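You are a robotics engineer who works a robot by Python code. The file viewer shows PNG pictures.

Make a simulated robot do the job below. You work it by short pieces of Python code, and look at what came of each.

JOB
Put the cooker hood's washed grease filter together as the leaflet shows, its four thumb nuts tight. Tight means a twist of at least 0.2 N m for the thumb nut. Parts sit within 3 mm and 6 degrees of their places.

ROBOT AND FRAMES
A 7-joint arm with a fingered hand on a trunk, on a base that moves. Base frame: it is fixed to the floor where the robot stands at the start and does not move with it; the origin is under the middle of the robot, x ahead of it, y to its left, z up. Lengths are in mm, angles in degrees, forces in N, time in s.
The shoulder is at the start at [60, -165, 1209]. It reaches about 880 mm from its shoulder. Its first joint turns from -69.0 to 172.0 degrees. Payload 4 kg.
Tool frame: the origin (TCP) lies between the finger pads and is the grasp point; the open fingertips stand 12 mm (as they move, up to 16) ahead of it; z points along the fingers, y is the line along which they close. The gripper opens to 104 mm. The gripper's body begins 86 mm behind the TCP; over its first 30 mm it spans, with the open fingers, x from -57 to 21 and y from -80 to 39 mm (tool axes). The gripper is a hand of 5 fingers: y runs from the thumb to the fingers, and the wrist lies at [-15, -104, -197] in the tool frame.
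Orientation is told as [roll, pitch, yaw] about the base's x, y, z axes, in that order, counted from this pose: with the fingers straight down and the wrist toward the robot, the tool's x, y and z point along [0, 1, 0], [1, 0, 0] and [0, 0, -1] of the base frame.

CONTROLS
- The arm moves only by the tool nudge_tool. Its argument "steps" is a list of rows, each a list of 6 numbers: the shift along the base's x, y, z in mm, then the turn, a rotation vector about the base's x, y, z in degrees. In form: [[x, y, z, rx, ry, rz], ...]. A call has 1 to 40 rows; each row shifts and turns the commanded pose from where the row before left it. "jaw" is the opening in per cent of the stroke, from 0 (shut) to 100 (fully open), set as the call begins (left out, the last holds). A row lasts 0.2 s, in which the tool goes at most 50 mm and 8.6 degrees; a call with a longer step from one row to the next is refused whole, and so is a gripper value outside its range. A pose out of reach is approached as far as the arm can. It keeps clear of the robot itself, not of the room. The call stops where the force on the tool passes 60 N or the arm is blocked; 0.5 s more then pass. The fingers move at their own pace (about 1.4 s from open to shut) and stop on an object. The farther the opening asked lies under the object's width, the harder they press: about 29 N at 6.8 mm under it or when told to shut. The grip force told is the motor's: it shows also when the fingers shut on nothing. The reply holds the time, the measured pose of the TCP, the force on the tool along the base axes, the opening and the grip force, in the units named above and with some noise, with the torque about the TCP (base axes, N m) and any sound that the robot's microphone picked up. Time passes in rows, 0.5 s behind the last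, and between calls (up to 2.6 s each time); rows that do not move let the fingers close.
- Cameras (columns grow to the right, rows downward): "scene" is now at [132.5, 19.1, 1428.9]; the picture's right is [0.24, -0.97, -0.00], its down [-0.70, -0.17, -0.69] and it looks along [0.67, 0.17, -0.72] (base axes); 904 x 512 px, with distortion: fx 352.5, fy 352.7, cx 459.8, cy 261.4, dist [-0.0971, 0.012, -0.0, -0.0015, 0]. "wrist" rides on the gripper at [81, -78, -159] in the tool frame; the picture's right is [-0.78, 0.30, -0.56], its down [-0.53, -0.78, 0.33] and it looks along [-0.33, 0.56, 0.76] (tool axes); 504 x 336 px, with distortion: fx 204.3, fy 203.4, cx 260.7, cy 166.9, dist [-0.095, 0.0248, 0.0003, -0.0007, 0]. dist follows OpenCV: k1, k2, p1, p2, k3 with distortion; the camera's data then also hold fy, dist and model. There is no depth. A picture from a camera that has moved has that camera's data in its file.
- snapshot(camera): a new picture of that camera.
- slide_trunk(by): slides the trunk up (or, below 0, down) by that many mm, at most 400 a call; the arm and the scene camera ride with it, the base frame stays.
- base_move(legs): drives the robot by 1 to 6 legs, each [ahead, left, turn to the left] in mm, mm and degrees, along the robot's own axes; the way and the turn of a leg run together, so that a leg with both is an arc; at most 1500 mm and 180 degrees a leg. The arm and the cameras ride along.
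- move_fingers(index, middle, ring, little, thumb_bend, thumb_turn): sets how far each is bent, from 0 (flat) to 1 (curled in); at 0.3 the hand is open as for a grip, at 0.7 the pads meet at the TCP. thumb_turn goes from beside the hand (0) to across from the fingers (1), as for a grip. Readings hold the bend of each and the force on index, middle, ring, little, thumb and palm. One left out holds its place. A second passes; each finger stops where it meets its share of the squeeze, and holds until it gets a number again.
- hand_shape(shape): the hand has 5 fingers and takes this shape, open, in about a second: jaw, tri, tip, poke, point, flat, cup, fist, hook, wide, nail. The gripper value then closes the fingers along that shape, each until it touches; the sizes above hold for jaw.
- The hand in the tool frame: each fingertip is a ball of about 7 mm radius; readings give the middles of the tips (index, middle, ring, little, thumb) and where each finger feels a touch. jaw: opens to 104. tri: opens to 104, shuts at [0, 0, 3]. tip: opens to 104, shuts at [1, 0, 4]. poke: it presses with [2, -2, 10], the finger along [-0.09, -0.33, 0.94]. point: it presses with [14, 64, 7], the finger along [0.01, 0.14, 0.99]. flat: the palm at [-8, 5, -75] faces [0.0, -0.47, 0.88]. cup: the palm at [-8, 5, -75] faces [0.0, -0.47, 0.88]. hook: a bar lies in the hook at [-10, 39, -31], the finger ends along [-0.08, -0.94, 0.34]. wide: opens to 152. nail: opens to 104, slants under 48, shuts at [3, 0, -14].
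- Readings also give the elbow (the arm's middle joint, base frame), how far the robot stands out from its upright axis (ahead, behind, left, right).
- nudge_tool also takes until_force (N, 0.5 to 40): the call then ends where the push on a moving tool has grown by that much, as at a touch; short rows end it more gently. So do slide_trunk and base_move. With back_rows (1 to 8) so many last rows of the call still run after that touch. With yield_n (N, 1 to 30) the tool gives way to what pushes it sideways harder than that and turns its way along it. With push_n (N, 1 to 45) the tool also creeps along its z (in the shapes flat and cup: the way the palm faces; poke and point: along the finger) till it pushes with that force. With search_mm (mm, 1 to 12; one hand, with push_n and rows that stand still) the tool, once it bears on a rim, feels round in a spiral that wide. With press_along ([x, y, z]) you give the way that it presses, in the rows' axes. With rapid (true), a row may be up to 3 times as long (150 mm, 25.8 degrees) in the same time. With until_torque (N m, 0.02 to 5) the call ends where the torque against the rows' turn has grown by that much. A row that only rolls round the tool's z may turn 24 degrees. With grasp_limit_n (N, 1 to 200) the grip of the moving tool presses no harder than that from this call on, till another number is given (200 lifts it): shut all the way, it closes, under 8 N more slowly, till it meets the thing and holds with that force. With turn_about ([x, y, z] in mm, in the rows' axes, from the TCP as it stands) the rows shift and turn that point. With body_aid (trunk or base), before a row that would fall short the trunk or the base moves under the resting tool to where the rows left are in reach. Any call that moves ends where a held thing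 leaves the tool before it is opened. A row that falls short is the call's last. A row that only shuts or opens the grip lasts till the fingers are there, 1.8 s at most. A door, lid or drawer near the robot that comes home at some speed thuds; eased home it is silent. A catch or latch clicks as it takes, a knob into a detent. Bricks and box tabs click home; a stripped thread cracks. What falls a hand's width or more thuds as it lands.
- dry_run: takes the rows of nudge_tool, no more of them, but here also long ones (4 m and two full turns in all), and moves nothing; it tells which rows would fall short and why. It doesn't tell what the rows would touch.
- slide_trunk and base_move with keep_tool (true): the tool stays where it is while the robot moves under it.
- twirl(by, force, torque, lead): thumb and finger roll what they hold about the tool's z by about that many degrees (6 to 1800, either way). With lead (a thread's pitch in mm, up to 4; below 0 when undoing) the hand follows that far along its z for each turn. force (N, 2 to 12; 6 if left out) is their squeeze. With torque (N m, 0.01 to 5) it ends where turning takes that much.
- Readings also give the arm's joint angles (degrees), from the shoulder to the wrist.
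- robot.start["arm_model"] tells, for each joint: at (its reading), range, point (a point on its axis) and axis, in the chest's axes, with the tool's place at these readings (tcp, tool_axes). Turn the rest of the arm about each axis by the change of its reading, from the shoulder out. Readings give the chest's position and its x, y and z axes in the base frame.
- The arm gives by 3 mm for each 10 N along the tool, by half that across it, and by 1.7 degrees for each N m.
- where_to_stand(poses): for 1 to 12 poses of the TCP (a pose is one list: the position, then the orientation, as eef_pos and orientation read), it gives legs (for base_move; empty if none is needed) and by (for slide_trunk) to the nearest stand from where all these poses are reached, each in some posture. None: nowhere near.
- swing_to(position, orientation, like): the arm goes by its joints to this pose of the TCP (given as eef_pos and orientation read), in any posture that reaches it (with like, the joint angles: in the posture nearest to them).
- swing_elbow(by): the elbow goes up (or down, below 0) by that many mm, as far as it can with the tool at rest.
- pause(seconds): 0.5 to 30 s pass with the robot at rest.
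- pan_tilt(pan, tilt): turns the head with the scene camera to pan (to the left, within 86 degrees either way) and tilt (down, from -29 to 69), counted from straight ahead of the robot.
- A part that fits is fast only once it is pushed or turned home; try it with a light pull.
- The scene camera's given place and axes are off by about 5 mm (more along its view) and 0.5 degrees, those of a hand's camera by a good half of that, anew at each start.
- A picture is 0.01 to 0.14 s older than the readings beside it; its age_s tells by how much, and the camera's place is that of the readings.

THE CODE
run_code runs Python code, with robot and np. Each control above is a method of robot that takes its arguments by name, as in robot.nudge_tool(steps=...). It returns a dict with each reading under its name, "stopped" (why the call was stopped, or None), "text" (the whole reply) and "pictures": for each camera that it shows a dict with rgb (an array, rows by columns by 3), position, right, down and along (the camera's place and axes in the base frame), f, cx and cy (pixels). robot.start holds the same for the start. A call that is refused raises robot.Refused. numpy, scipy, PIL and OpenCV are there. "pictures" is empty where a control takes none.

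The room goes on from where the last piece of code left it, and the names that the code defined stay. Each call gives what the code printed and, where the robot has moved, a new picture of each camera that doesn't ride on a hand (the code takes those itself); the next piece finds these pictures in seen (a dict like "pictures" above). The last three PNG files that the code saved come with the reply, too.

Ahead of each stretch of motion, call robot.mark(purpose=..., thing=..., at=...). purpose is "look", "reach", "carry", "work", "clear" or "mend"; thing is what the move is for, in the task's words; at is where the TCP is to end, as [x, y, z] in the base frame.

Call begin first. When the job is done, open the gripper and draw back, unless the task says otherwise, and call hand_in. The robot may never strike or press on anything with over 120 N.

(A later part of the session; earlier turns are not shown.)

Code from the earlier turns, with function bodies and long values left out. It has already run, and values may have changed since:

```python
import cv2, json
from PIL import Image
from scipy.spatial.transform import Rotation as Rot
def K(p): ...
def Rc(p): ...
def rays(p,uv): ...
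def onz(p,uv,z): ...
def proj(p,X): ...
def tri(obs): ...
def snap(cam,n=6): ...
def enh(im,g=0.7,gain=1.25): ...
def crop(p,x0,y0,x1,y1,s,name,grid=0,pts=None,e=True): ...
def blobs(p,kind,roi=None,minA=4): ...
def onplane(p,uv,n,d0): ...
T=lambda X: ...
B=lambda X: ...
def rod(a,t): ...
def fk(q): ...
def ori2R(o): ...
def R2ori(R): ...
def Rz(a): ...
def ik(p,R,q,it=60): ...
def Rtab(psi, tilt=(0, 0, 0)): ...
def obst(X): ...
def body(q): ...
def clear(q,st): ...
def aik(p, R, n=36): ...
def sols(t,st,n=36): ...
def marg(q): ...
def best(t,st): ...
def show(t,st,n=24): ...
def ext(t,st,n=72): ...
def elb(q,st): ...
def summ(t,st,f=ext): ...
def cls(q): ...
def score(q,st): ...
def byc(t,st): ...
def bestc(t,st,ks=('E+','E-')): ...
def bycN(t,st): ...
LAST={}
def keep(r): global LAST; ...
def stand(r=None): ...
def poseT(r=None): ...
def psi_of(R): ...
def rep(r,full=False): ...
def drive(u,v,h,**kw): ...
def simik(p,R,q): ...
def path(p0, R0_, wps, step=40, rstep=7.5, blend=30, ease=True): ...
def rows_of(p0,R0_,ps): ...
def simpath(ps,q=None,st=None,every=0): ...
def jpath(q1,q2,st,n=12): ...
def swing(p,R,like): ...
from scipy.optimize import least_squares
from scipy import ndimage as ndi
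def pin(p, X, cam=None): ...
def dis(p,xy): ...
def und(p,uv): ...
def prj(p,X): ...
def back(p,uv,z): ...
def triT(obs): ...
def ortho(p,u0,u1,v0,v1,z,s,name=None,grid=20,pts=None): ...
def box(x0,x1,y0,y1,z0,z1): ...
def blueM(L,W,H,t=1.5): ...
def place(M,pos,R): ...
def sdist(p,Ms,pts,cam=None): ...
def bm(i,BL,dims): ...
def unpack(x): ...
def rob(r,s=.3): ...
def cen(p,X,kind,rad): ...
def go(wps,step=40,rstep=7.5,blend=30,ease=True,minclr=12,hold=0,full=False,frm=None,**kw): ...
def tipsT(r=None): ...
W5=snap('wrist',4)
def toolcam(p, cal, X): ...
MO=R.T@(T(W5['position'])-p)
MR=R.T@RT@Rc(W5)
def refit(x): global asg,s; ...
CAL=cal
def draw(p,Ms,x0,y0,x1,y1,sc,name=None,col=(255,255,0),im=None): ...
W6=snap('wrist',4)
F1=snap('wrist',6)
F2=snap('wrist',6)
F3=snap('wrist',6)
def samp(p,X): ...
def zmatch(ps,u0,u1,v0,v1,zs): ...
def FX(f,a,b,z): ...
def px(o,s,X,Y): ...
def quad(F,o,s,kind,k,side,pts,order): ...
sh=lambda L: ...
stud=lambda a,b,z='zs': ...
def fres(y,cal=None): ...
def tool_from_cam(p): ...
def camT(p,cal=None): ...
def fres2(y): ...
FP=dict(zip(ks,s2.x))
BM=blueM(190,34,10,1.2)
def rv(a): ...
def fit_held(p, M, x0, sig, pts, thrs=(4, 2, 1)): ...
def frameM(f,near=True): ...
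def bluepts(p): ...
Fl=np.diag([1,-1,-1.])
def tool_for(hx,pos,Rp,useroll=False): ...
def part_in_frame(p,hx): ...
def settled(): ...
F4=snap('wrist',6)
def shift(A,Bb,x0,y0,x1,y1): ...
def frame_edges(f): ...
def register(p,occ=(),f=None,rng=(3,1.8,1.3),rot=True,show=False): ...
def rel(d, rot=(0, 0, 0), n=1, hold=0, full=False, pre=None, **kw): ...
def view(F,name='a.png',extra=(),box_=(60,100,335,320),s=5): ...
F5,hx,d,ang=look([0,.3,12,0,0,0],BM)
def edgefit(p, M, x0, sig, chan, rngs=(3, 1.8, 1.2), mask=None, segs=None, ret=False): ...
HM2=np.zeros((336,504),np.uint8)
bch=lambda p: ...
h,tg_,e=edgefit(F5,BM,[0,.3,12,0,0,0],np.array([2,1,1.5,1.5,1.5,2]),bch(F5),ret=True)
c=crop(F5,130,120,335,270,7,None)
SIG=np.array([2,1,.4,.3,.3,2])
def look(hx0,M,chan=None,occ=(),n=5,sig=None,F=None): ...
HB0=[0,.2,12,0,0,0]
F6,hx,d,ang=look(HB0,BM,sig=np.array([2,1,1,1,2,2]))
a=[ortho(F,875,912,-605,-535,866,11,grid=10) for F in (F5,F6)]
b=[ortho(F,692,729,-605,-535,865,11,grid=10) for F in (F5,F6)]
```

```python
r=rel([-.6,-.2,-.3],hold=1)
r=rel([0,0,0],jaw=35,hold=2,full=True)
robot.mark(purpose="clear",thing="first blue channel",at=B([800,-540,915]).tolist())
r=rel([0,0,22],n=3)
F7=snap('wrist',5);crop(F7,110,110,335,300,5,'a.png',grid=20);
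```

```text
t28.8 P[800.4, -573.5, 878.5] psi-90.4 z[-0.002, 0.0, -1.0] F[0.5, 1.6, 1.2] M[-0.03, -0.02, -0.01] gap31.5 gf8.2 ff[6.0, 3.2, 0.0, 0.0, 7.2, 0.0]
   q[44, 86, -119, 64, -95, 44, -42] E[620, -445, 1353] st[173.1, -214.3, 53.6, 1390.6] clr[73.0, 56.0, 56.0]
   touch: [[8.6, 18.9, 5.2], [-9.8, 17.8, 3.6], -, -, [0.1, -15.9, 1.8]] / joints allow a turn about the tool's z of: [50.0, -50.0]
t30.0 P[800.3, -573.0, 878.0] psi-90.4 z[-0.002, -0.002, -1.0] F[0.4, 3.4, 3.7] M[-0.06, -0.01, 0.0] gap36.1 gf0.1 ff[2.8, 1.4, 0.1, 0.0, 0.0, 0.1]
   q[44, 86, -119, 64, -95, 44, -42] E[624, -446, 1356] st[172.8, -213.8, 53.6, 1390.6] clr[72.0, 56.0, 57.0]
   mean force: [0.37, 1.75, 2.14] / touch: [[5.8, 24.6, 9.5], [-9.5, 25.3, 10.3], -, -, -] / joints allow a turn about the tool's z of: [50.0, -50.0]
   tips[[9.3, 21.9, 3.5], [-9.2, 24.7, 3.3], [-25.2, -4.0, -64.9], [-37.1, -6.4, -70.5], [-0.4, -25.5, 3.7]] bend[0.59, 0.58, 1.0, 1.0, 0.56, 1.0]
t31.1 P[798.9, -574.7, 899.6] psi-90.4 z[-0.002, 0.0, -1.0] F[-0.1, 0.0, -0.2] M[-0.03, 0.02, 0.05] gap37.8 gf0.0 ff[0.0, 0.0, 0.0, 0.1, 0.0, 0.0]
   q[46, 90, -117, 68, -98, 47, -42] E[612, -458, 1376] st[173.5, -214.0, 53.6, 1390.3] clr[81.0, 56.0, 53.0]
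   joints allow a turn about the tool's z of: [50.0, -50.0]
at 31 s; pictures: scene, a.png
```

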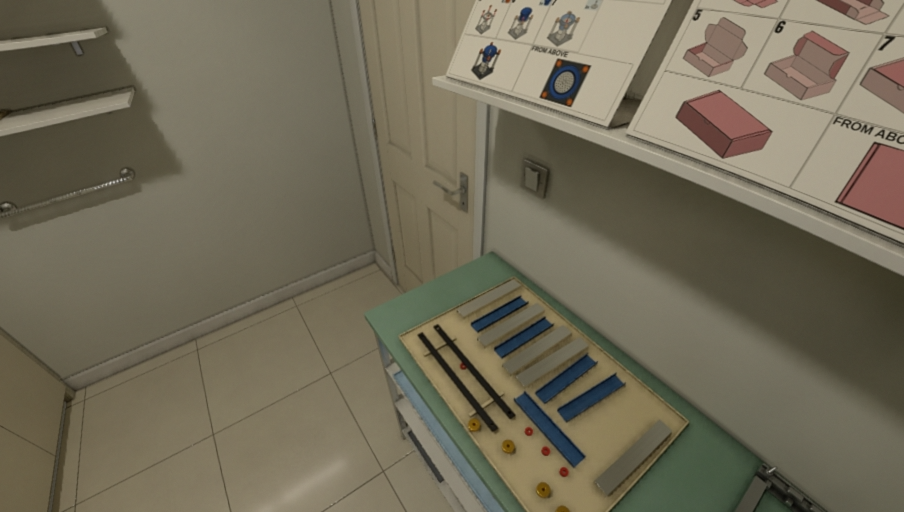

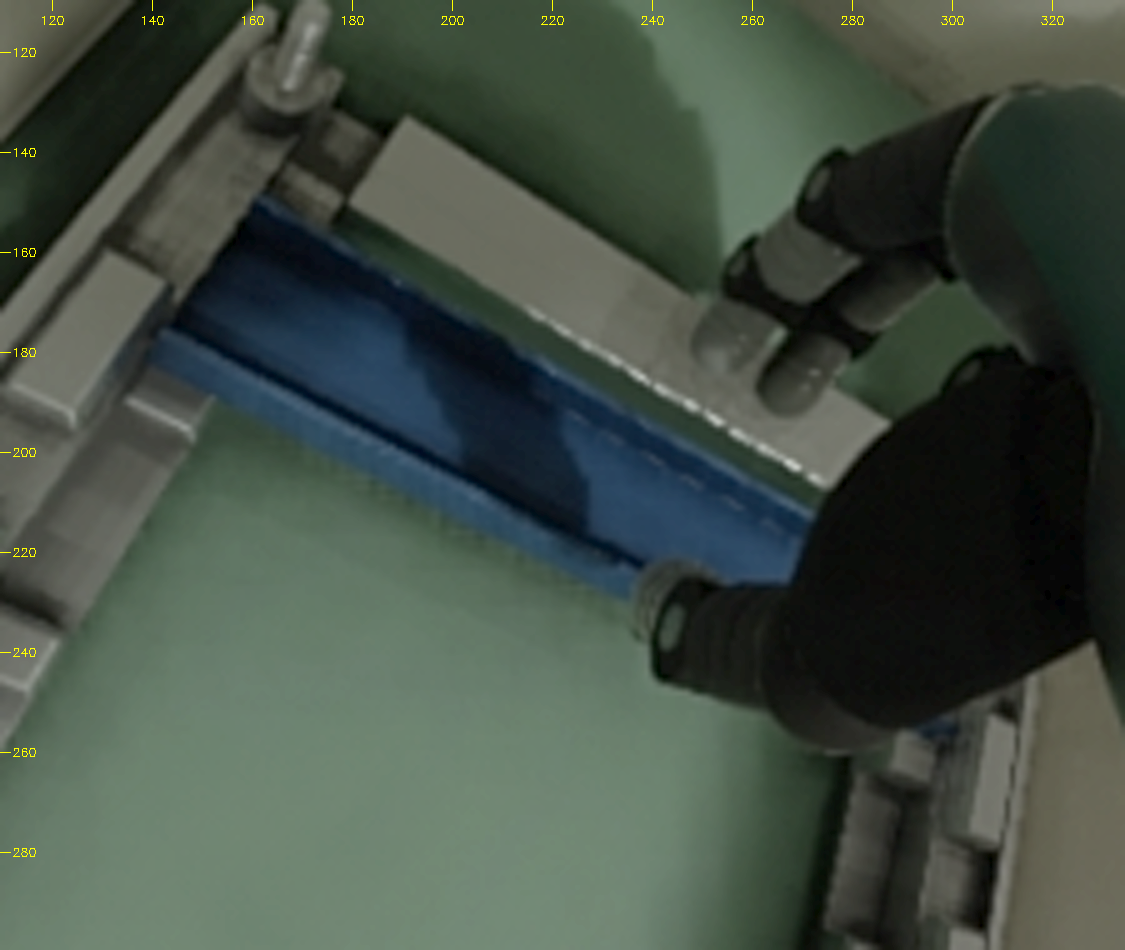

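```python
def fit_placed(F,M,a,b,z,pitch=0,chan=None,sig=(1,1,4,2,3,1),occ=()):
    F['off']=np.zeros(3);Rf=Rz(FP['yaw']);Mp=place(M,FX(FP,a,b,z),Rf@rv([0,pitch,0]));o0,Rc0=camT(F);t,R=tool_from_cam(F)
    x_,(o,Rc1),ne,md=register(F,Mp+list(occ));dR=Rc1@Rc0.T;t=o+dR@(t-o0);R=dR@R;F['off']=o-o0;F['tool']=(t,R)
    h0=np.r_[R.T@(FX(FP,a,b,z)-t),np.degrees(Rot.from_matrix(R.T@Rf@rv([0,pitch,0])@Fl).as_rotvec())]
    h,n,sd=edgefit(F,M,h0,np.array(sig,float),(chan or bch)(F),rngs=(4,3,1.8,1.2));c=t+R@h[:3];Rp=R@rv(h[3:])@Fl;F['Mh']=place(M,c,Rp)
    d=Rf.T@(c-[FP['uc'],FP['vc'],0]);ang=np.degrees(Rot.from_matrix(Rf.T@Rp).as_rotvec())
    print('placed',d.round(2),ang.round(2),n,sd,'reg',x_.round(2),'ends z',(d[2]+np.array([-95,95])*np.radians(ang[1])).round(1));return d,ang
fit_placed(F7,BM,0,-115,856);fit_placed(F7,BM,0,-115,860,-3)
a=[ortho(F7,875,912,-605,-535,z,11,grid=10) for z in (866,)];b=[ortho(F7,692,729,-605,-535,z,11,grid=10) for z in (865,)]
Image.fromarray(np.hstack(a+b)).save('a.png');view(F7,'b.png',box_=(110,130,320,280),s=6)
```

```text
placed [   0.34 -113.39  859.85] [-1.04 -1.91  0.93] 261 0.15 reg [ 0.45 -0.54 -2.1   0.01  0.01  0.04] ends z [863.  856.7]
placed [   0.32 -113.35  859.92] [-0.89 -2.11  1.  ] 261 0.14 reg [ 0.45 -0.54 -2.1   0.01  0.01  0.03] ends z [863.4 856.4]
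at 31 s; pictures: a.png, b.png
```

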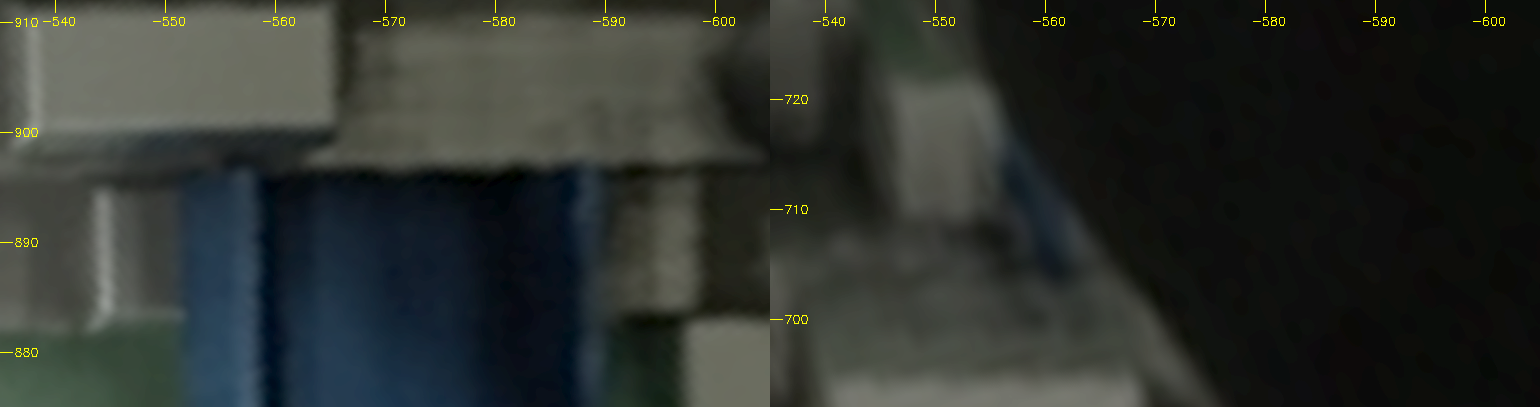

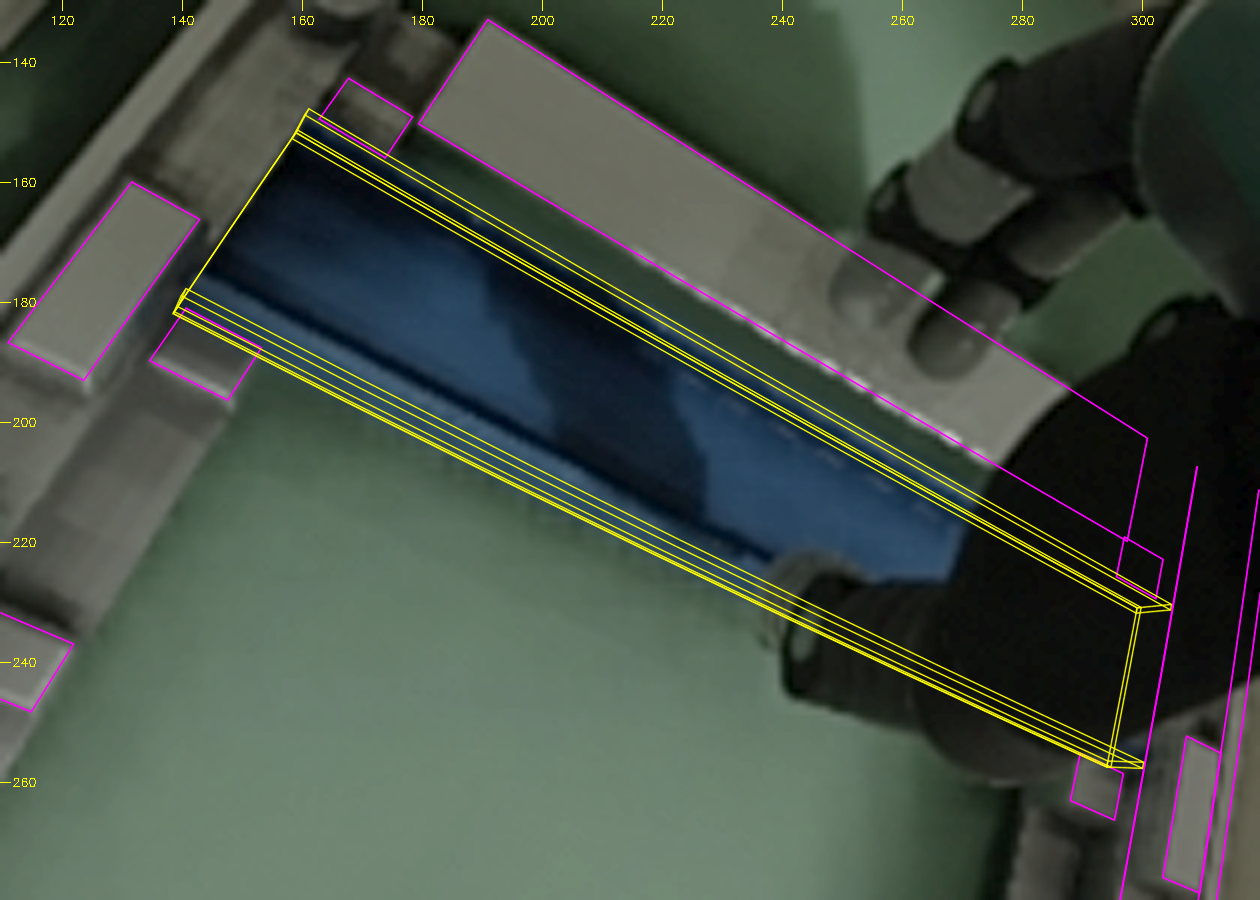

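```python
def inF(p): return Rz(FP['yaw']).T@(np.array(p)-[FP['uc'],FP['vc'],0])
t=inF(F7['tool'][0]);print(t.round(1))
robot.mark(purpose="mend",thing="first blue channel's far end",at=B(FX(FP,55,-117,877)).tolist())
d=np.array([55,-112.3,877.5])-t
rows=[np.r_[B(Rz(FP['yaw'])@(d*w)),0,0,0].tolist() for w in ([.35,.35,.1],[.45,.45,.25],[.2,.2,.35],[0,0,.3])]
r=rep(robot.nudge_tool(steps=rows))
r=rel([0,-5.2,0],n=4,until_force=2.5,full=True)
F8=snap('wrist',5);fit_placed(F8,BM,0,-115,856);crop(F8,130,130,335,300,5,'a.png',grid=20);
```

```text
[  -1.2 -115.6  897.9]
t33.1 P[856.2, -569.3, 879.7] psi-90.4 z[-0.002, 0.0, -1.0] F[0.4, 0.2, -0.2] M[0.02, -0.01, -0.03] gap37.8 gf0.0 ff[0.0, 0.0, 0.1, 0.1, 0.0, 0.1]
   q[42, 79, -116, 46, -82, 46, -57] E[629, -417, 1322] st[173.7, -213.6, 53.6, 1390.4] clr[96.0, 0.0, 73.0]
   joints allow a turn about the tool's z of: [20.0, -50.0]
t34.3 P[855.7, -574.4, 879.5] psi-90.5 z[-0.003, 0.0, -1.0] F[0.2, 1.2, 1.1] M[-0.05, -0.0, -0.01] gap37.8 gf0.0 ff[0.0, 0.6, 0.1, 0.0, 0.1, 0.0]
   q[41, 78, -116, 45, -80, 46, -58] E[629, -418, 1319] st[173.8, -213.5, 53.6, 1390.4] clr[96.0, -1.0, 74.0]
   touch: [-, [-13.3, 22.4, 12.1], -, -, -] / joints allow a turn about the tool's z of: [20.0, -50.0]
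   tips[[8.6, 24.5, 4.2], [-9.2, 24.9, 4.1], [-24.6, -6.9, -54.6], [-36.9, -7.7, -61.7], [0.3, -26.1, 3.5]] bend[0.56, 0.56, 0.95, 0.96, 0.55, 1.0]
placed [  -0.94 -115.55  856.66] [-0.32  0.03  0.93] 143 0.33 reg [ 0.03 -0.19 -1.06 -0.   -0.02 -0.04] ends z [856.6 856.7]
at 34 s; pictures: scene, a.png
```

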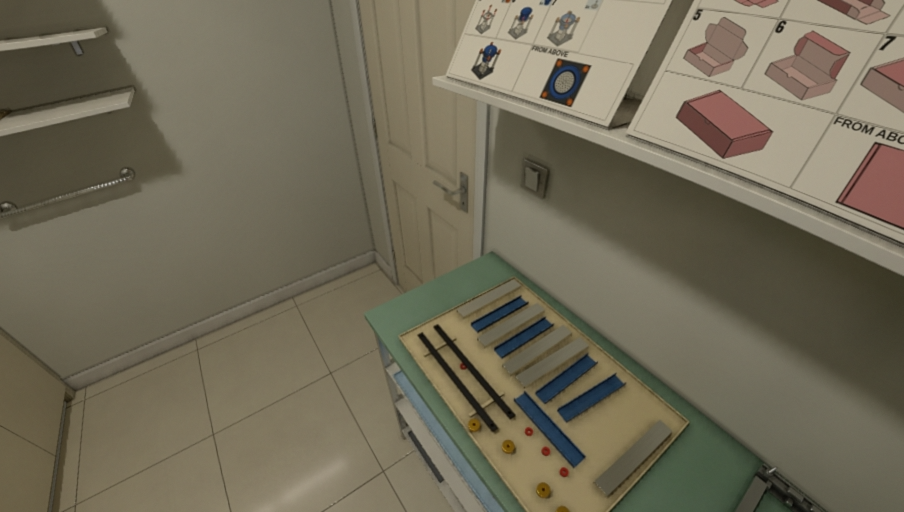

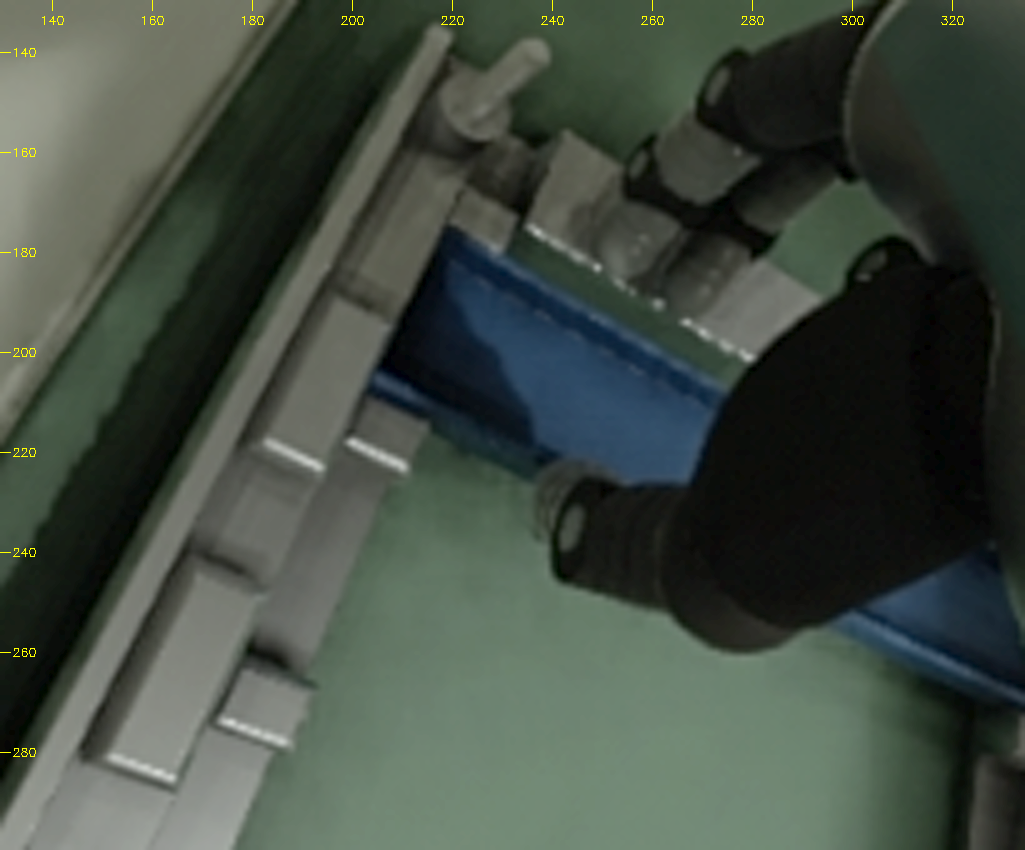

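```python
def rowsrel(wps,R1=None,**kw):
    # waypoints as absolute table poses, started from the best known tool pose
    return go(wps,**kw)
def best_pose():
    a,R=settled();p,R2=poseT();return (a+p)/2,R
Rb=Rtab(-90.3)
robot.mark(purpose="clear",thing="first blue channel",at=B([800,-520,925]).tolist())
p,R=best_pose()
r=go([(p+[-8,0,14],Rb),([805,-540,922],Rb)],step=25,blend=12,frm=(p,R),jaw=42)
st=stand();q=np.array(LAST['joint angles']);p,R=poseT()
for dv in (120,):
    st2=(st[0],st[1]+dv,st[2],st[3]);p2=p+[0,dv,0];R4=Rtab(-97.3)
    ps=path(p2,R,[([795,-250,925],Rb),([753,47.7,905],R4),([753,47.7,868],R4),([753,47.7,900],R4),([790,-200,925],Rb),([801,-528,915],Rb),([801,-528,870],Rb)])
    print(dv,simpath(ps,q,st2,every=4))
```

```text
t36.3 P[806.5, -540.9, 921.3] psi-90.4 z[-0.003, 0.0, -1.0] F[-0.6, 0.3, -0.1] M[0.01, -0.02, 0.02] gap44.7 gf0.1 ff[0.0, 0.0, 0.1, 0.1, 0.1, 0.1]
   q[49, 93, -112, 74, -104, 55, -40] E[609, -468, 1385] st[173.5, -213.7, 53.6, 1390.3] clr[94.0, 50.0, 53.0]
   joints allow a turn about the tool's z of: [60.0, -60.0]
   0 [805.0, -403.0, 922.0] [50, 92, -111, 75, -105, 57, -38] [614.0, -347.0, 1382.0] [92.0, 51.0, 52.0] True
   4 [794.0, -247.0, 924.0] [57, 84, -104, 85, -110, 75, -24] [637.0, -308.0, 1356.0] [110.0, 62.0, 46.0] True
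   8 [773.0, -92.0, 914.0] [61, 66, -100, 80, -106, 88, -12] [664.0, -216.0, 1312.0] [155.0, 79.0, 66.0] True
   12 [753.0, 45.0, 890.0] [62, 44, -98, 61, -101, 93, -8] [654.0, -96.0, 1266.0] [185.0, 94.0, 112.0] True
   16 [768.0, -53.0, 910.0] [62, 61, -100, 76, -104, 90, -10] [666.0, -186.0, 1300.0] [159.0, 83.0, 76.0] True
   20 [790.0, -207.0, 924.0] [58, 80, -103, 85, -110, 79, -21] [645.0, -291.0, 1346.0] [122.0, 67.0, 47.0] True
   24 [795.0, -364.0, 920.0] [51, 92, -109, 80, -108, 62, -32] [617.0, -344.0, 1379.0] [85.0, 61.0, 51.0] True
   28 [801.0, -515.0, 911.0] [42, 90, -122, 60, -86, 38, -53] [616.0, -344.0, 1371.0] [83.0, 56.0, 55.0] True
120 (array([  33.72592372,   80.48569822, -126.2064921 ,   48.90874714,  -68.64663372,   31.7460549 ,  -60.27797243]), array([64., 51., 46., 21.]), True)
at 36 s; pictures: scene
```

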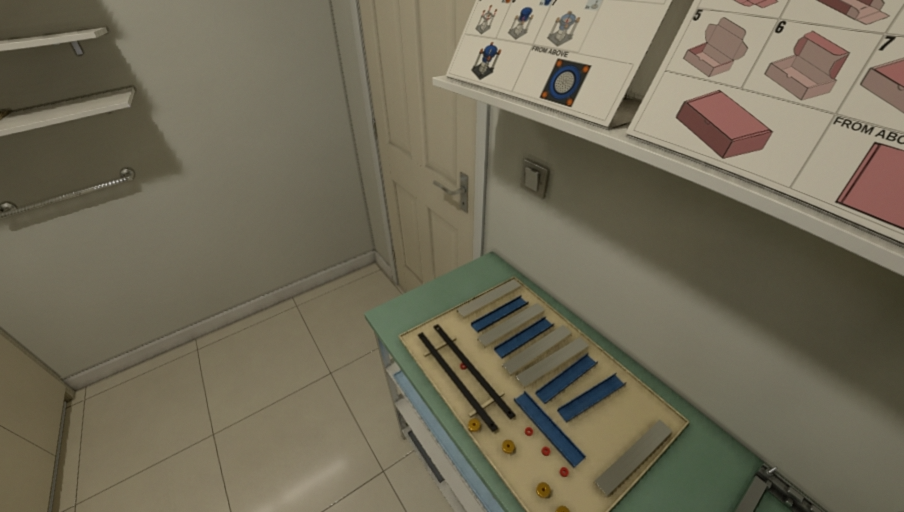

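```python
def side(dv,du=0,dh=0,**kw):
    h=stand()[2];d=Rz(-h)[:2,:2]@np.array([du,dv],float);a=np.radians(dh)
    if abs(a)>1e-3: d=np.linalg.solve(np.array([[np.sin(a),np.cos(a)-1],[1-np.cos(a),np.sin(a)]])/a,d)
    return rep(robot.base_move(legs=[[float(d[0]),float(d[1]),float(dh)]],**kw))
def find_part(M,c,yaw,chan=None,z=856,F=None,sig=(4,4,.6,.3,.3,2),rngs=(5,3,1.8,1.2)):
    F=F or snap('wrist',5);F['off']=np.zeros(3);t,R=tool_from_cam(F);X=np.r_[c,z];Rp=Rz(yaw)
    h0=np.r_[R.T@(X-t),np.degrees(Rot.from_matrix(R.T@Rp@Fl).as_rotvec())]
    h,n,sd=edgefit(F,M,h0,np.array(sig,float),(chan or bch)(F),rngs=rngs);c=t+R@h[:3];Rp=R@rv(h[3:])@Fl;F['Mh']=place(M,c,Rp);F['tool']=(t,R)
    yaw=np.degrees(np.arctan2(Rp[1,0],Rp[0,0]));print('found',c.round(1),round(yaw,2),n,sd,'tool',t.round(1));return F,c,yaw
robot.mark(purpose="reach",thing="second blue channel",at=B([753,47.7,868]).tolist())
side(120)
R4=Rtab(-97.3)
r=go([([790,-200,925],Rb),([755,30,912],R4),([753,47.7,893],R4)],frm=best_pose())
F,c,yaw=find_part(BM,[753,47.7],-7.3);draw(F,F['Mh'],80,100,380,336,4,'a.png');
```

```text
t38.2 P[803.5, -422.7, 921.4] psi-90.6 z[-0.002, 0.0, -1.0] F[0.2, 0.4, -1.3] M[0.02, -0.01, 0.03] gap44.7 gf0.0 ff[0.0, 0.1, 0.0, 0.0, 0.0, 0.0]
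   q[49, 93, -112, 74, -104, 55, -39] E[607, -348, 1386] st[172.8, -93.4, 53.4, 1390.4] clr[92.0, 52.0, 54.0]
t41.9 P[752.7, 49.5, 893.2] psi-97.4 z[0.0, 0.003, -1.0] F[0.5, -0.8, -0.6] M[-0.0, -0.01, -0.01] gap44.7 gf0.1 ff[0.0, 0.1, 0.0, 0.0, 0.0, 0.1]
   q[62, 45, -98, 62, -101, 94, -7] E[651, -96, 1269] st[173.2, -91.7, 53.4, 1388.8] clr[186.0, 96.0, 109.0]
   joints allow a turn about the tool's z of: [180.0, -110.0]
found [754.6  48.1 856.9] -6.77 251 0.26 tool [753.5  49.2 893.1]
at 42 s; pictures: scene, a.png
```

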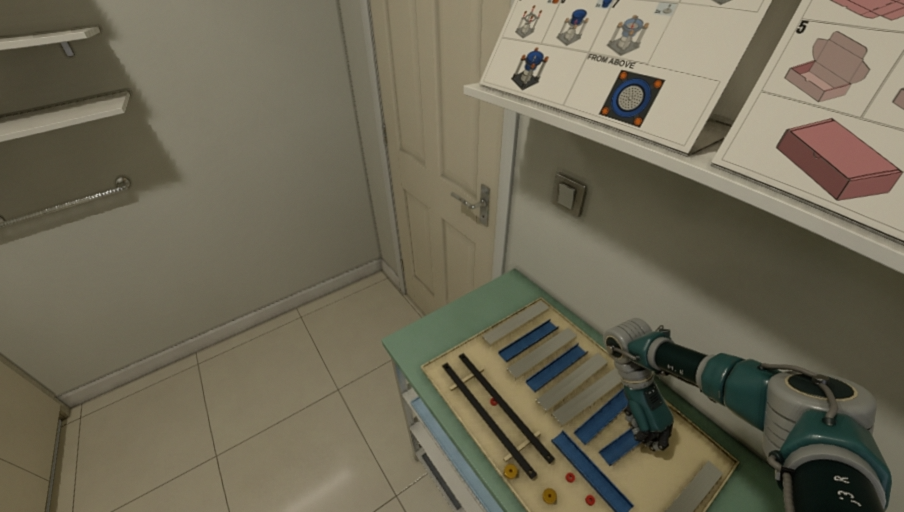

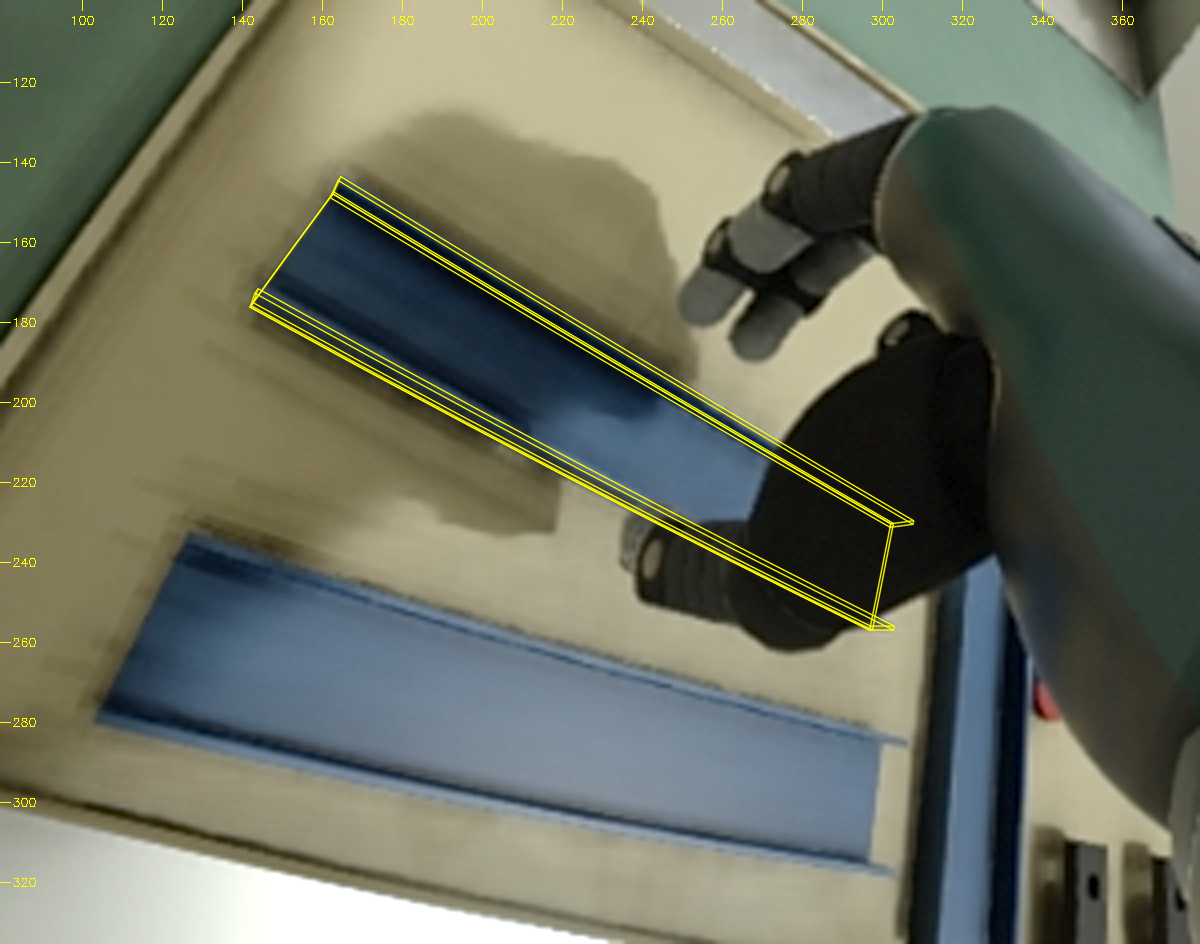

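```python
def pick(F,c,yaw,zt=868.3,jaw=20,lim=10,dy=0,**kw):
    t,R=F['tool'];t=t.copy();t[2]=(t[2]+poseT()[0][2])/2;Rg=Rtab(yaw-90);c=np.array(c)+Rz(yaw)@[0,dy,0]
    go([([c[0],c[1],(t[2]+zt)/2+3],Rg),([c[0],c[1],zt],Rg)],step=10,blend=3,frm=(t,R),**kw)
    r=rep(robot.nudge_tool(steps=[[0]*6]*2,jaw=jaw,grasp_limit_n=lim));return np.array([c[0],c[1],zt]),Rg
def carry(frm,b,zhover,hx,zc=925):
    p,R=frm;tp,tR=tool_for(hx,FX(FP,0,b,zhover),Rz(FP['yaw']))
    w=[(p+[0,0,14],R),(p+[5,-15,zc-8-p[2]],R),([790,min(-200,p[1]-60),zc],tR)]
    if tp[1]<-330: w+=[([tp[0],tp[1]+30,zc-8],tR)]
    w+=[([tp[0],tp[1],tp[2]+14],tR),(tp,tR)]
    return go(w,step=36,blend=14,frm=frm,hold=0)
frm=pick(F,c,yaw)
robot.mark(purpose="carry",thing="second blue channel",at=B(FX(FP,0,-69,870)).tolist())
r=carry(frm,-69,872,np.array([.3,.1,12,0,0,-.8]))
PLACED=place(BM,FX(FP,0,-115,856.5),Rz(FP['yaw']))
F,hx,d,ang=look(HB0,BM,occ=PLACED);view(F,box_=(110,110,335,300))
```

```text
t43.0 P[753.7, 46.9, 870.0] psi-96.9 z[-0.003, 0.002, -1.0] F[-0.7, -0.3, -0.8] M[0.03, 0.01, 0.01] gap44.7 gf0.1 ff[0.0, 0.0, 0.0, 0.0, 0.0, 0.1]
   q[60, 43, -98, 58, -102, 91, -10] E[646, -85, 1256] st[173.2, -91.7, 53.4, 1388.8] clr[184.0, 95.0, 123.0]
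   joints allow a turn about the tool's z of: [180.0, -110.0]
t44.3 P[753.6, 47.0, 870.1] psi-96.9 z[-0.003, 0.004, -1.0] F[-0.4, 0.5, 0.4] M[-0.05, -0.04, -0.02] gap30.2 gf10.0 ff[4.4, 4.3, 0.0, 0.0, 8.5, 0.0]
   q[60, 43, -98, 58, -102, 91, -9] E[646, -85, 1256] st[173.2, -91.7, 53.4, 1388.8] clr[183.0, 94.0, 123.0]
   mean force: [0.09, 0.07, 0.18] / touch: [[9.4, 16.8, 4.3], [-9.3, 16.6, 4.0], -, -, [0.2, -17.3, 3.3]] / joints allow a turn about the tool's z of: [180.0, -110.0]
t48.7 P[798.2, -531.3, 885.0] psi-90.1 z[-0.0, -0.002, -1.0] F[0.2, 0.4, -0.7] M[0.02, 0.04, 0.06] gap29.8 gf10.0 ff[4.0, 4.6, 0.1, 0.0, 8.5, 0.0]
   q[32, 85, -119, 53, -77, 34, -58] E[616, -328, 1341] st[173.9, -95.1, 53.4, 1387.3] clr[72.0, 56.0, 67.0]
   touch: [[8.2, 16.5, 4.3], [-9.2, 16.6, 4.1], -, -, [-1.2, -16.5, 2.9]] / joints allow a turn about the tool's z of: [30.0, -20.0]
held [-0.8  -0.4  12.13 -0.02  0.14 -0.52] 170 0.23 reg [-0.72  0.02 -1.38  0.02  0.03 -0.03] 397 0.2 
  part a,b,z [ -1.15 -72.61 870.43] ang [ 0.07 -0.22 -0.42]
at 49 s; pictures: scene, a.png
```

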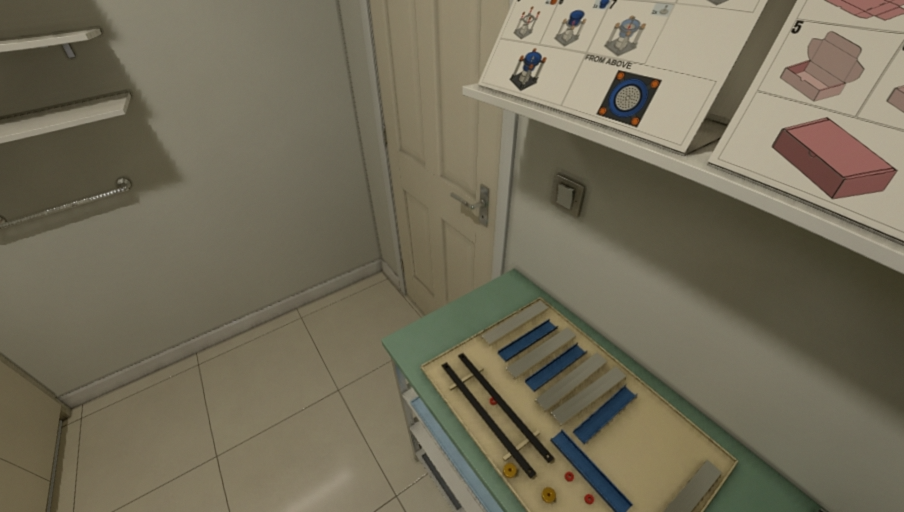

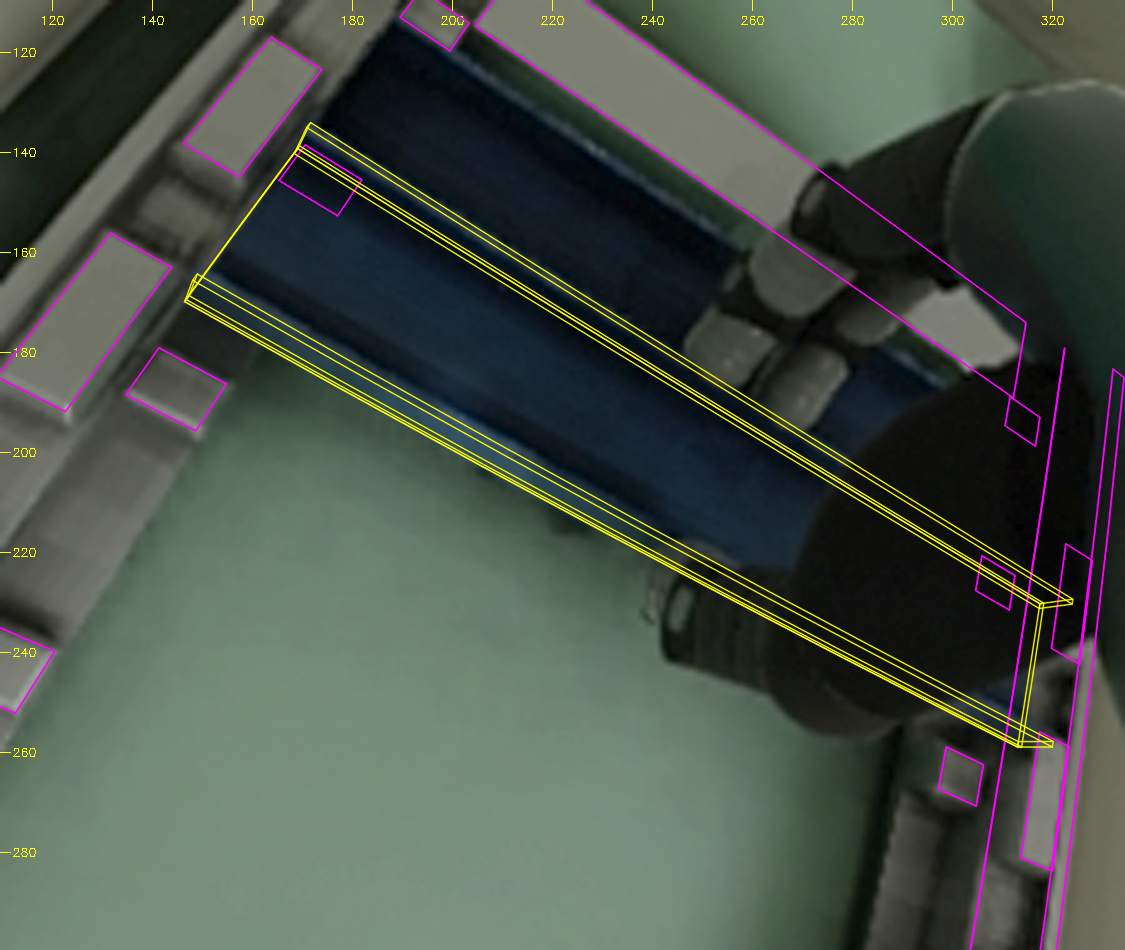

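```python
rel([-d[0],-69-d[1],867.3-d[2]],[0,0,-ang[2]],n=1,pre=-.5)
F,hx,d,ang=look(HB0,BM,occ=PLACED)
def ends(F,b,z=866,name='a.png'):
    c=FX(FP,0,b,0);v0=int(c[1])-35;a=ortho(F,875,912,v0,v0+70,z,10,grid=10);b_=ortho(F,692,729,v0,v0+70,z,10,grid=10);Image.fromarray(np.hstack([a,b_])).save(name)
ends(F,-69)
```

```text
t49.4 P[801.6, -527.6, 881.6] psi-89.5 z[-0.002, 0.002, -1.0] F[-2.0, -0.2, 0.0] M[-0.02, -0.03, -0.04] gap29.8 gf10.2 ff[4.1, 4.7, 0.0, 0.1, 8.3, 0.0]
   q[32, 85, -119, 53, -77, 34, -57] E[618, -327, 1339] st[173.7, -95.2, 53.4, 1387.3] clr[72.0, 55.0, 68.0]
   touch: [[8.1, 16.9, 3.8], [-8.8, 17.3, 4.3], -, -, [-0.6, -16.8, 3.1]] / joints allow a turn about the tool's z of: [30.0, -20.0]
held [-0.95 -0.43 11.85 -0.06  0.13 -0.47] 158 0.25 reg [-0.36 -0.42 -1.26  0.01  0.   -0.04] 404 0.21 
  part a,b,z [  0.24 -69.06 867.69] ang [ 0.03 -0.04  0.01]
at 49 s; pictures: scene, a.png
```

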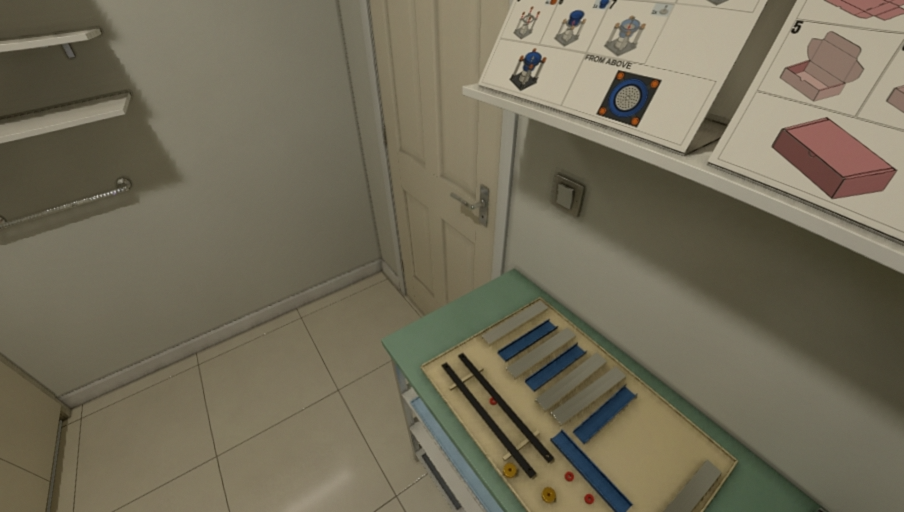

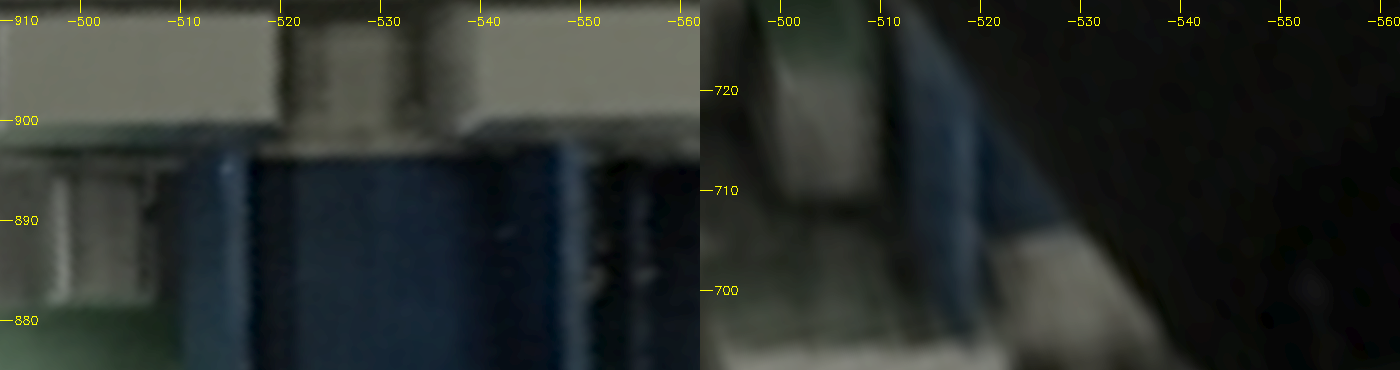

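```python
r=rel([-.7,0,-8],n=6,pre=0,until_force=2.0,full=True)
F,hx,d,ang=look(HB0,BM,occ=PLACED,sig=np.array([2,1,.6,.5,1.5,2]));ends(F,-69)
```

```text
t51.6 P[801.5, -526.6, 874.2] psi-89.4 z[-0.002, 0.003, -1.0] F[-0.8, 1.1, 0.8] M[0.01, -0.0, -0.02] gap30.4 gf9.6 ff[4.7, 4.4, 0.0, 0.1, 9.2, 0.0]
   q[31, 83, -119, 52, -76, 33, -58] E[620, -326, 1334] st[174.1, -95.0, 53.4, 1387.2] clr[68.0, 55.0, 72.0]
   STOP stopped in row 7: the force on the tool changed by as much as was asked; the commanded pose now lies on the row's line, as far along as the tool got
   touch: [[7.9, 16.7, 3.8], [-9.2, 17.2, 3.9], -, -, [-0.6, -16.9, 3.1]] / joints allow a turn about the tool's z of: [30.0, -20.0] / stopped in row 7: the force on the tool changed by as much as was asked; the commanded pose now lies on the row's line, as far along as the tool got
   tips[[8.6, 21.8, 4.5], [-9.9, 22.8, 4.1], [-26.1, -4.1, -66.2], [-36.4, -5.6, -70.4], [-1.4, -22.5, 3.3]] bend[0.59, 0.59, 1.0, 1.0, 0.59, 1.0]
held [ 0.17 -0.52 11.84 -0.07  0.92 -0.65] 141 0.34 reg [-1.32 -0.47 -1.11  0.02  0.02 -0.06] 383 0.23 
  part a,b,z [  0.84 -68.14 860.49] ang [ 0.   -0.88  0.19]
at 52 s; pictures: scene, a.png
```

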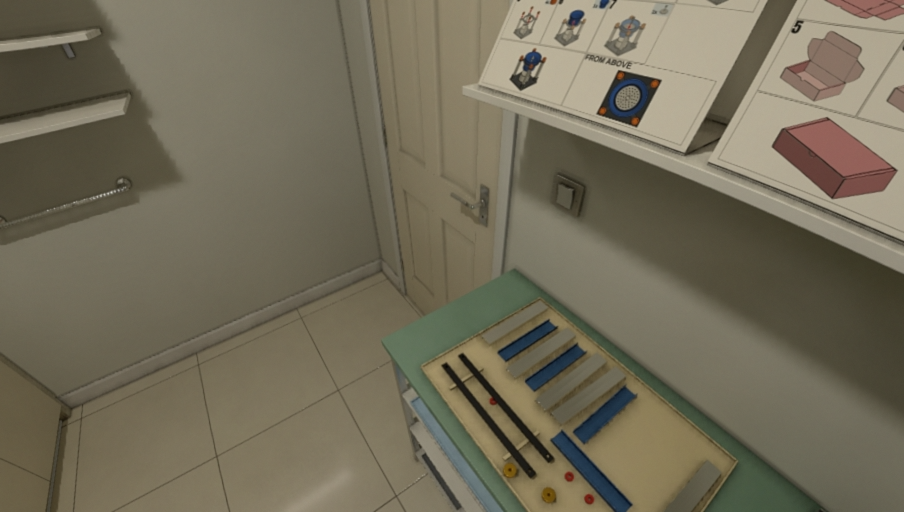

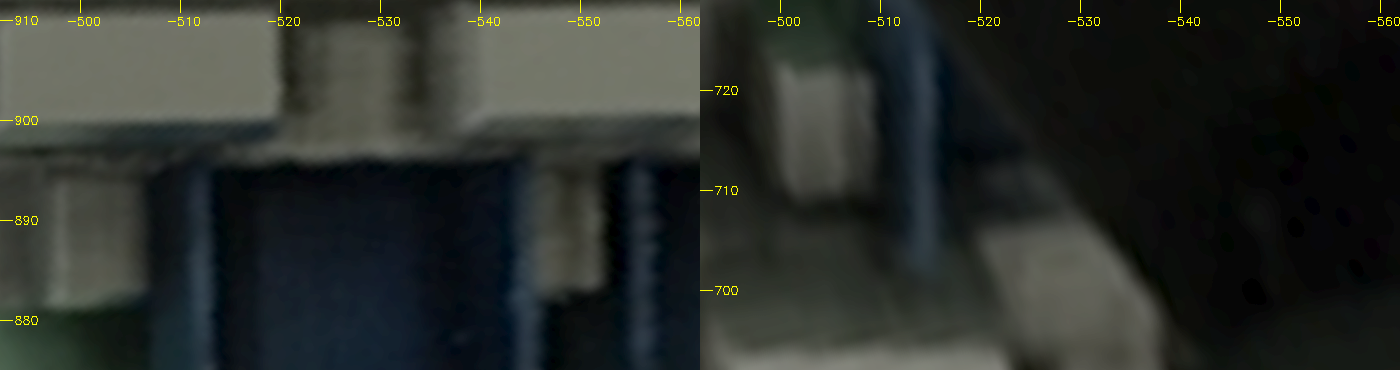

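```python
def release(jaw=34,up=24):
    rep(robot.nudge_tool(steps=[[0]*6,[0,0,.6,0,0,0]],jaw=jaw))
    return rep(robot.nudge_tool(steps=[[0,0,up*w,0,0,0] for w in (.2,.45,.35)]))
robot.mark(purpose="clear",thing="second blue channel",at=B([801,-527,900]).tolist())
release()
F=snap('wrist',5);fit_placed(F,BM,0,-69,856.5,occ=PLACED);crop(F,110,110,335,300,4,'a.png',grid=20);
```

```text
t53.1 P[800.3, -525.9, 874.8] psi-89.5 z[-0.002, 0.003, -1.0] F[0.3, 1.4, 0.9] M[-0.03, -0.02, 0.0] gap34.9 gf0.0 ff[0.2, 1.4, 0.0, 0.0, 0.0, 0.0]
   q[31, 83, -119, 52, -76, 33, -58] E[619, -322, 1333] st[173.9, -94.6, 53.4, 1387.3] clr[68.0, 55.0, 72.0]
   touch: [-, [-9.9, 30.5, 8.5], -, -, -] / joints allow a turn about the tool's z of: [30.0, -20.0]
t54.2 P[802.0, -525.5, 898.4] psi-89.5 z[-0.0, 0.003, -1.0] F[0.1, -0.2, 0.4] M[-0.02, -0.02, 0.01] gap35.9 gf0.1 ff[0.1, 0.0, 0.1, 0.0, 0.0, 0.1]
   q[34, 88, -117, 57, -82, 36, -55] E[614, -339, 1362] st[174.1, -95.1, 53.4, 1387.3] clr[78.0, 55.0, 59.0]
   joints allow a turn about the tool's z of: [30.0, -30.0]
placed [  1.06 -67.62 856.97] [-0.96 -1.48  0.54] 215 0.18 reg [ 0.74 -0.11 -0.86  0.03 -0.   -0.03] ends z [859.4 854.5]
at 54 s; pictures: scene, a.png
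```

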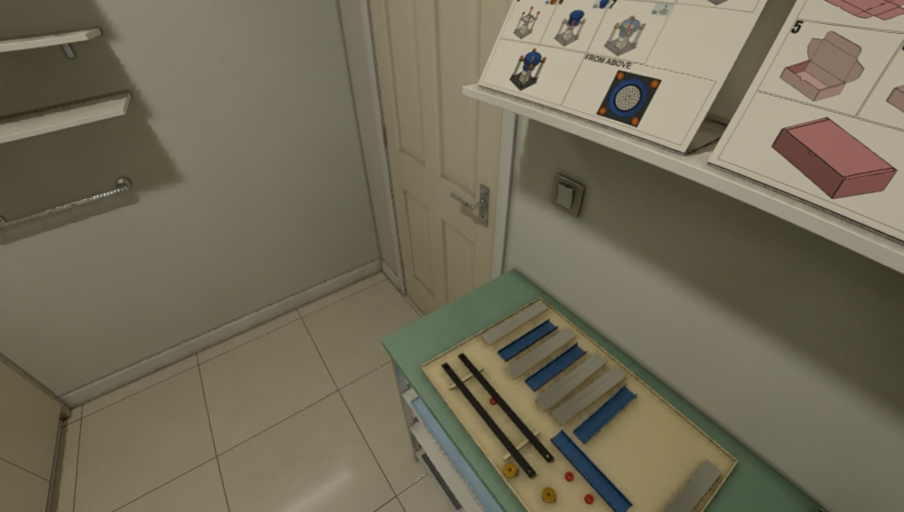

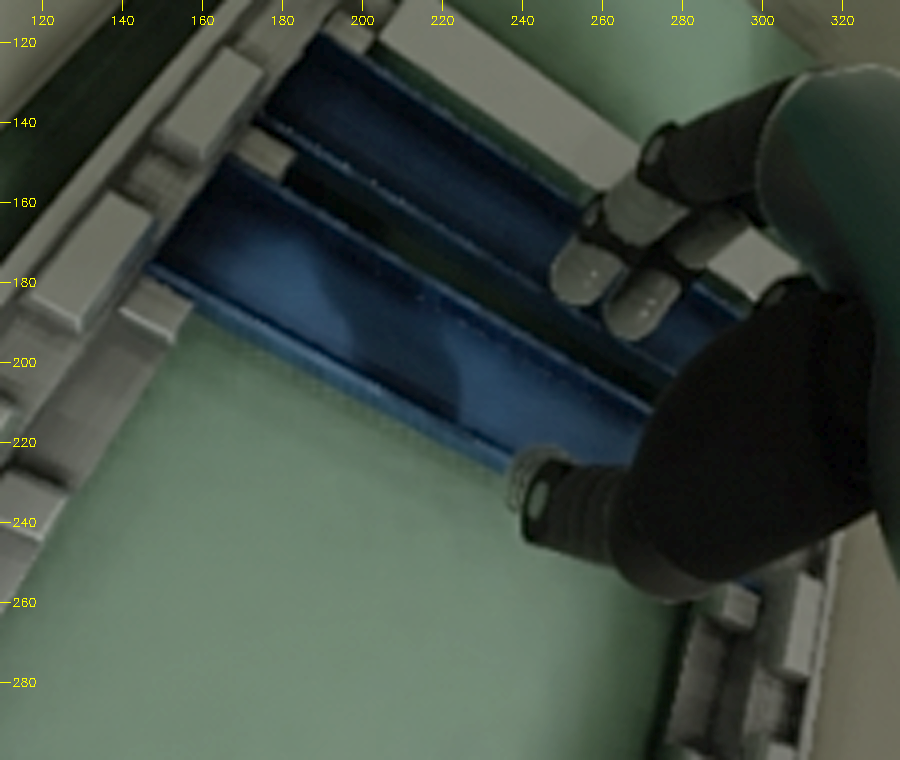

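```python
PLACED+=place(BM,FX(FP,0,-69,856.5),Rz(FP['yaw']))
def back_to(c,yaw,jaw,zh=893,zc=925):
    p,R=best_pose();Rg=Rtab(yaw-90)
    w=[(p+[-2,15,zc-6-p[2]],R),([790,-200,zc],Rtab(-90))]
    w+=[([c[0]+2,c[1]-22,zh+18],Rg),([c[0],c[1]-2,zh],Rg)]
    return go(w,step=40,blend=18,frm=(p,R),jaw=jaw)
robot.mark(purpose="reach",thing="third blue channel",at=B([745,120,868]).tolist())
back_to([745.3,119.7],-.9,39)
F,c,yaw=find_part(BM,[745.3,119.7],-.9);print(LAST['fingertips'])
ortho(F,680,860,60,220,866,5,'a.png',grid=10);
```

```text
t58.3 P[746.2, 119.0, 893.9] psi-90.6 z[-0.002, -0.007, -1.0] F[-0.6, 0.3, 0.1] M[0.0, 0.0, 0.02] gap40.6 gf0.1 ff[0.1, 0.1, 0.1, 0.0, 0.0, 0.1]
   q[62, 34, -92, 52, -108, 98, -14] E[630, -37, 1246] st[173.2, -91.3, 53.4, 1386.6] clr[219.0, 110.0, 138.0]
   joints allow a turn about the tool's z of: [180.0, -190.0]
found [746.8 117.7 856.2] -0.93 172 0.48 tool [746.7 119.2 893.2]
[[7.9, 26.5, 3.8], [-8.9, 26.8, 4.0], [-24.9, -6.9, -55.1], [-35.6, -8.2, -62.3], [0.0, -27.9, 3.1]]
at 58 s; pictures: scene, a.png
```

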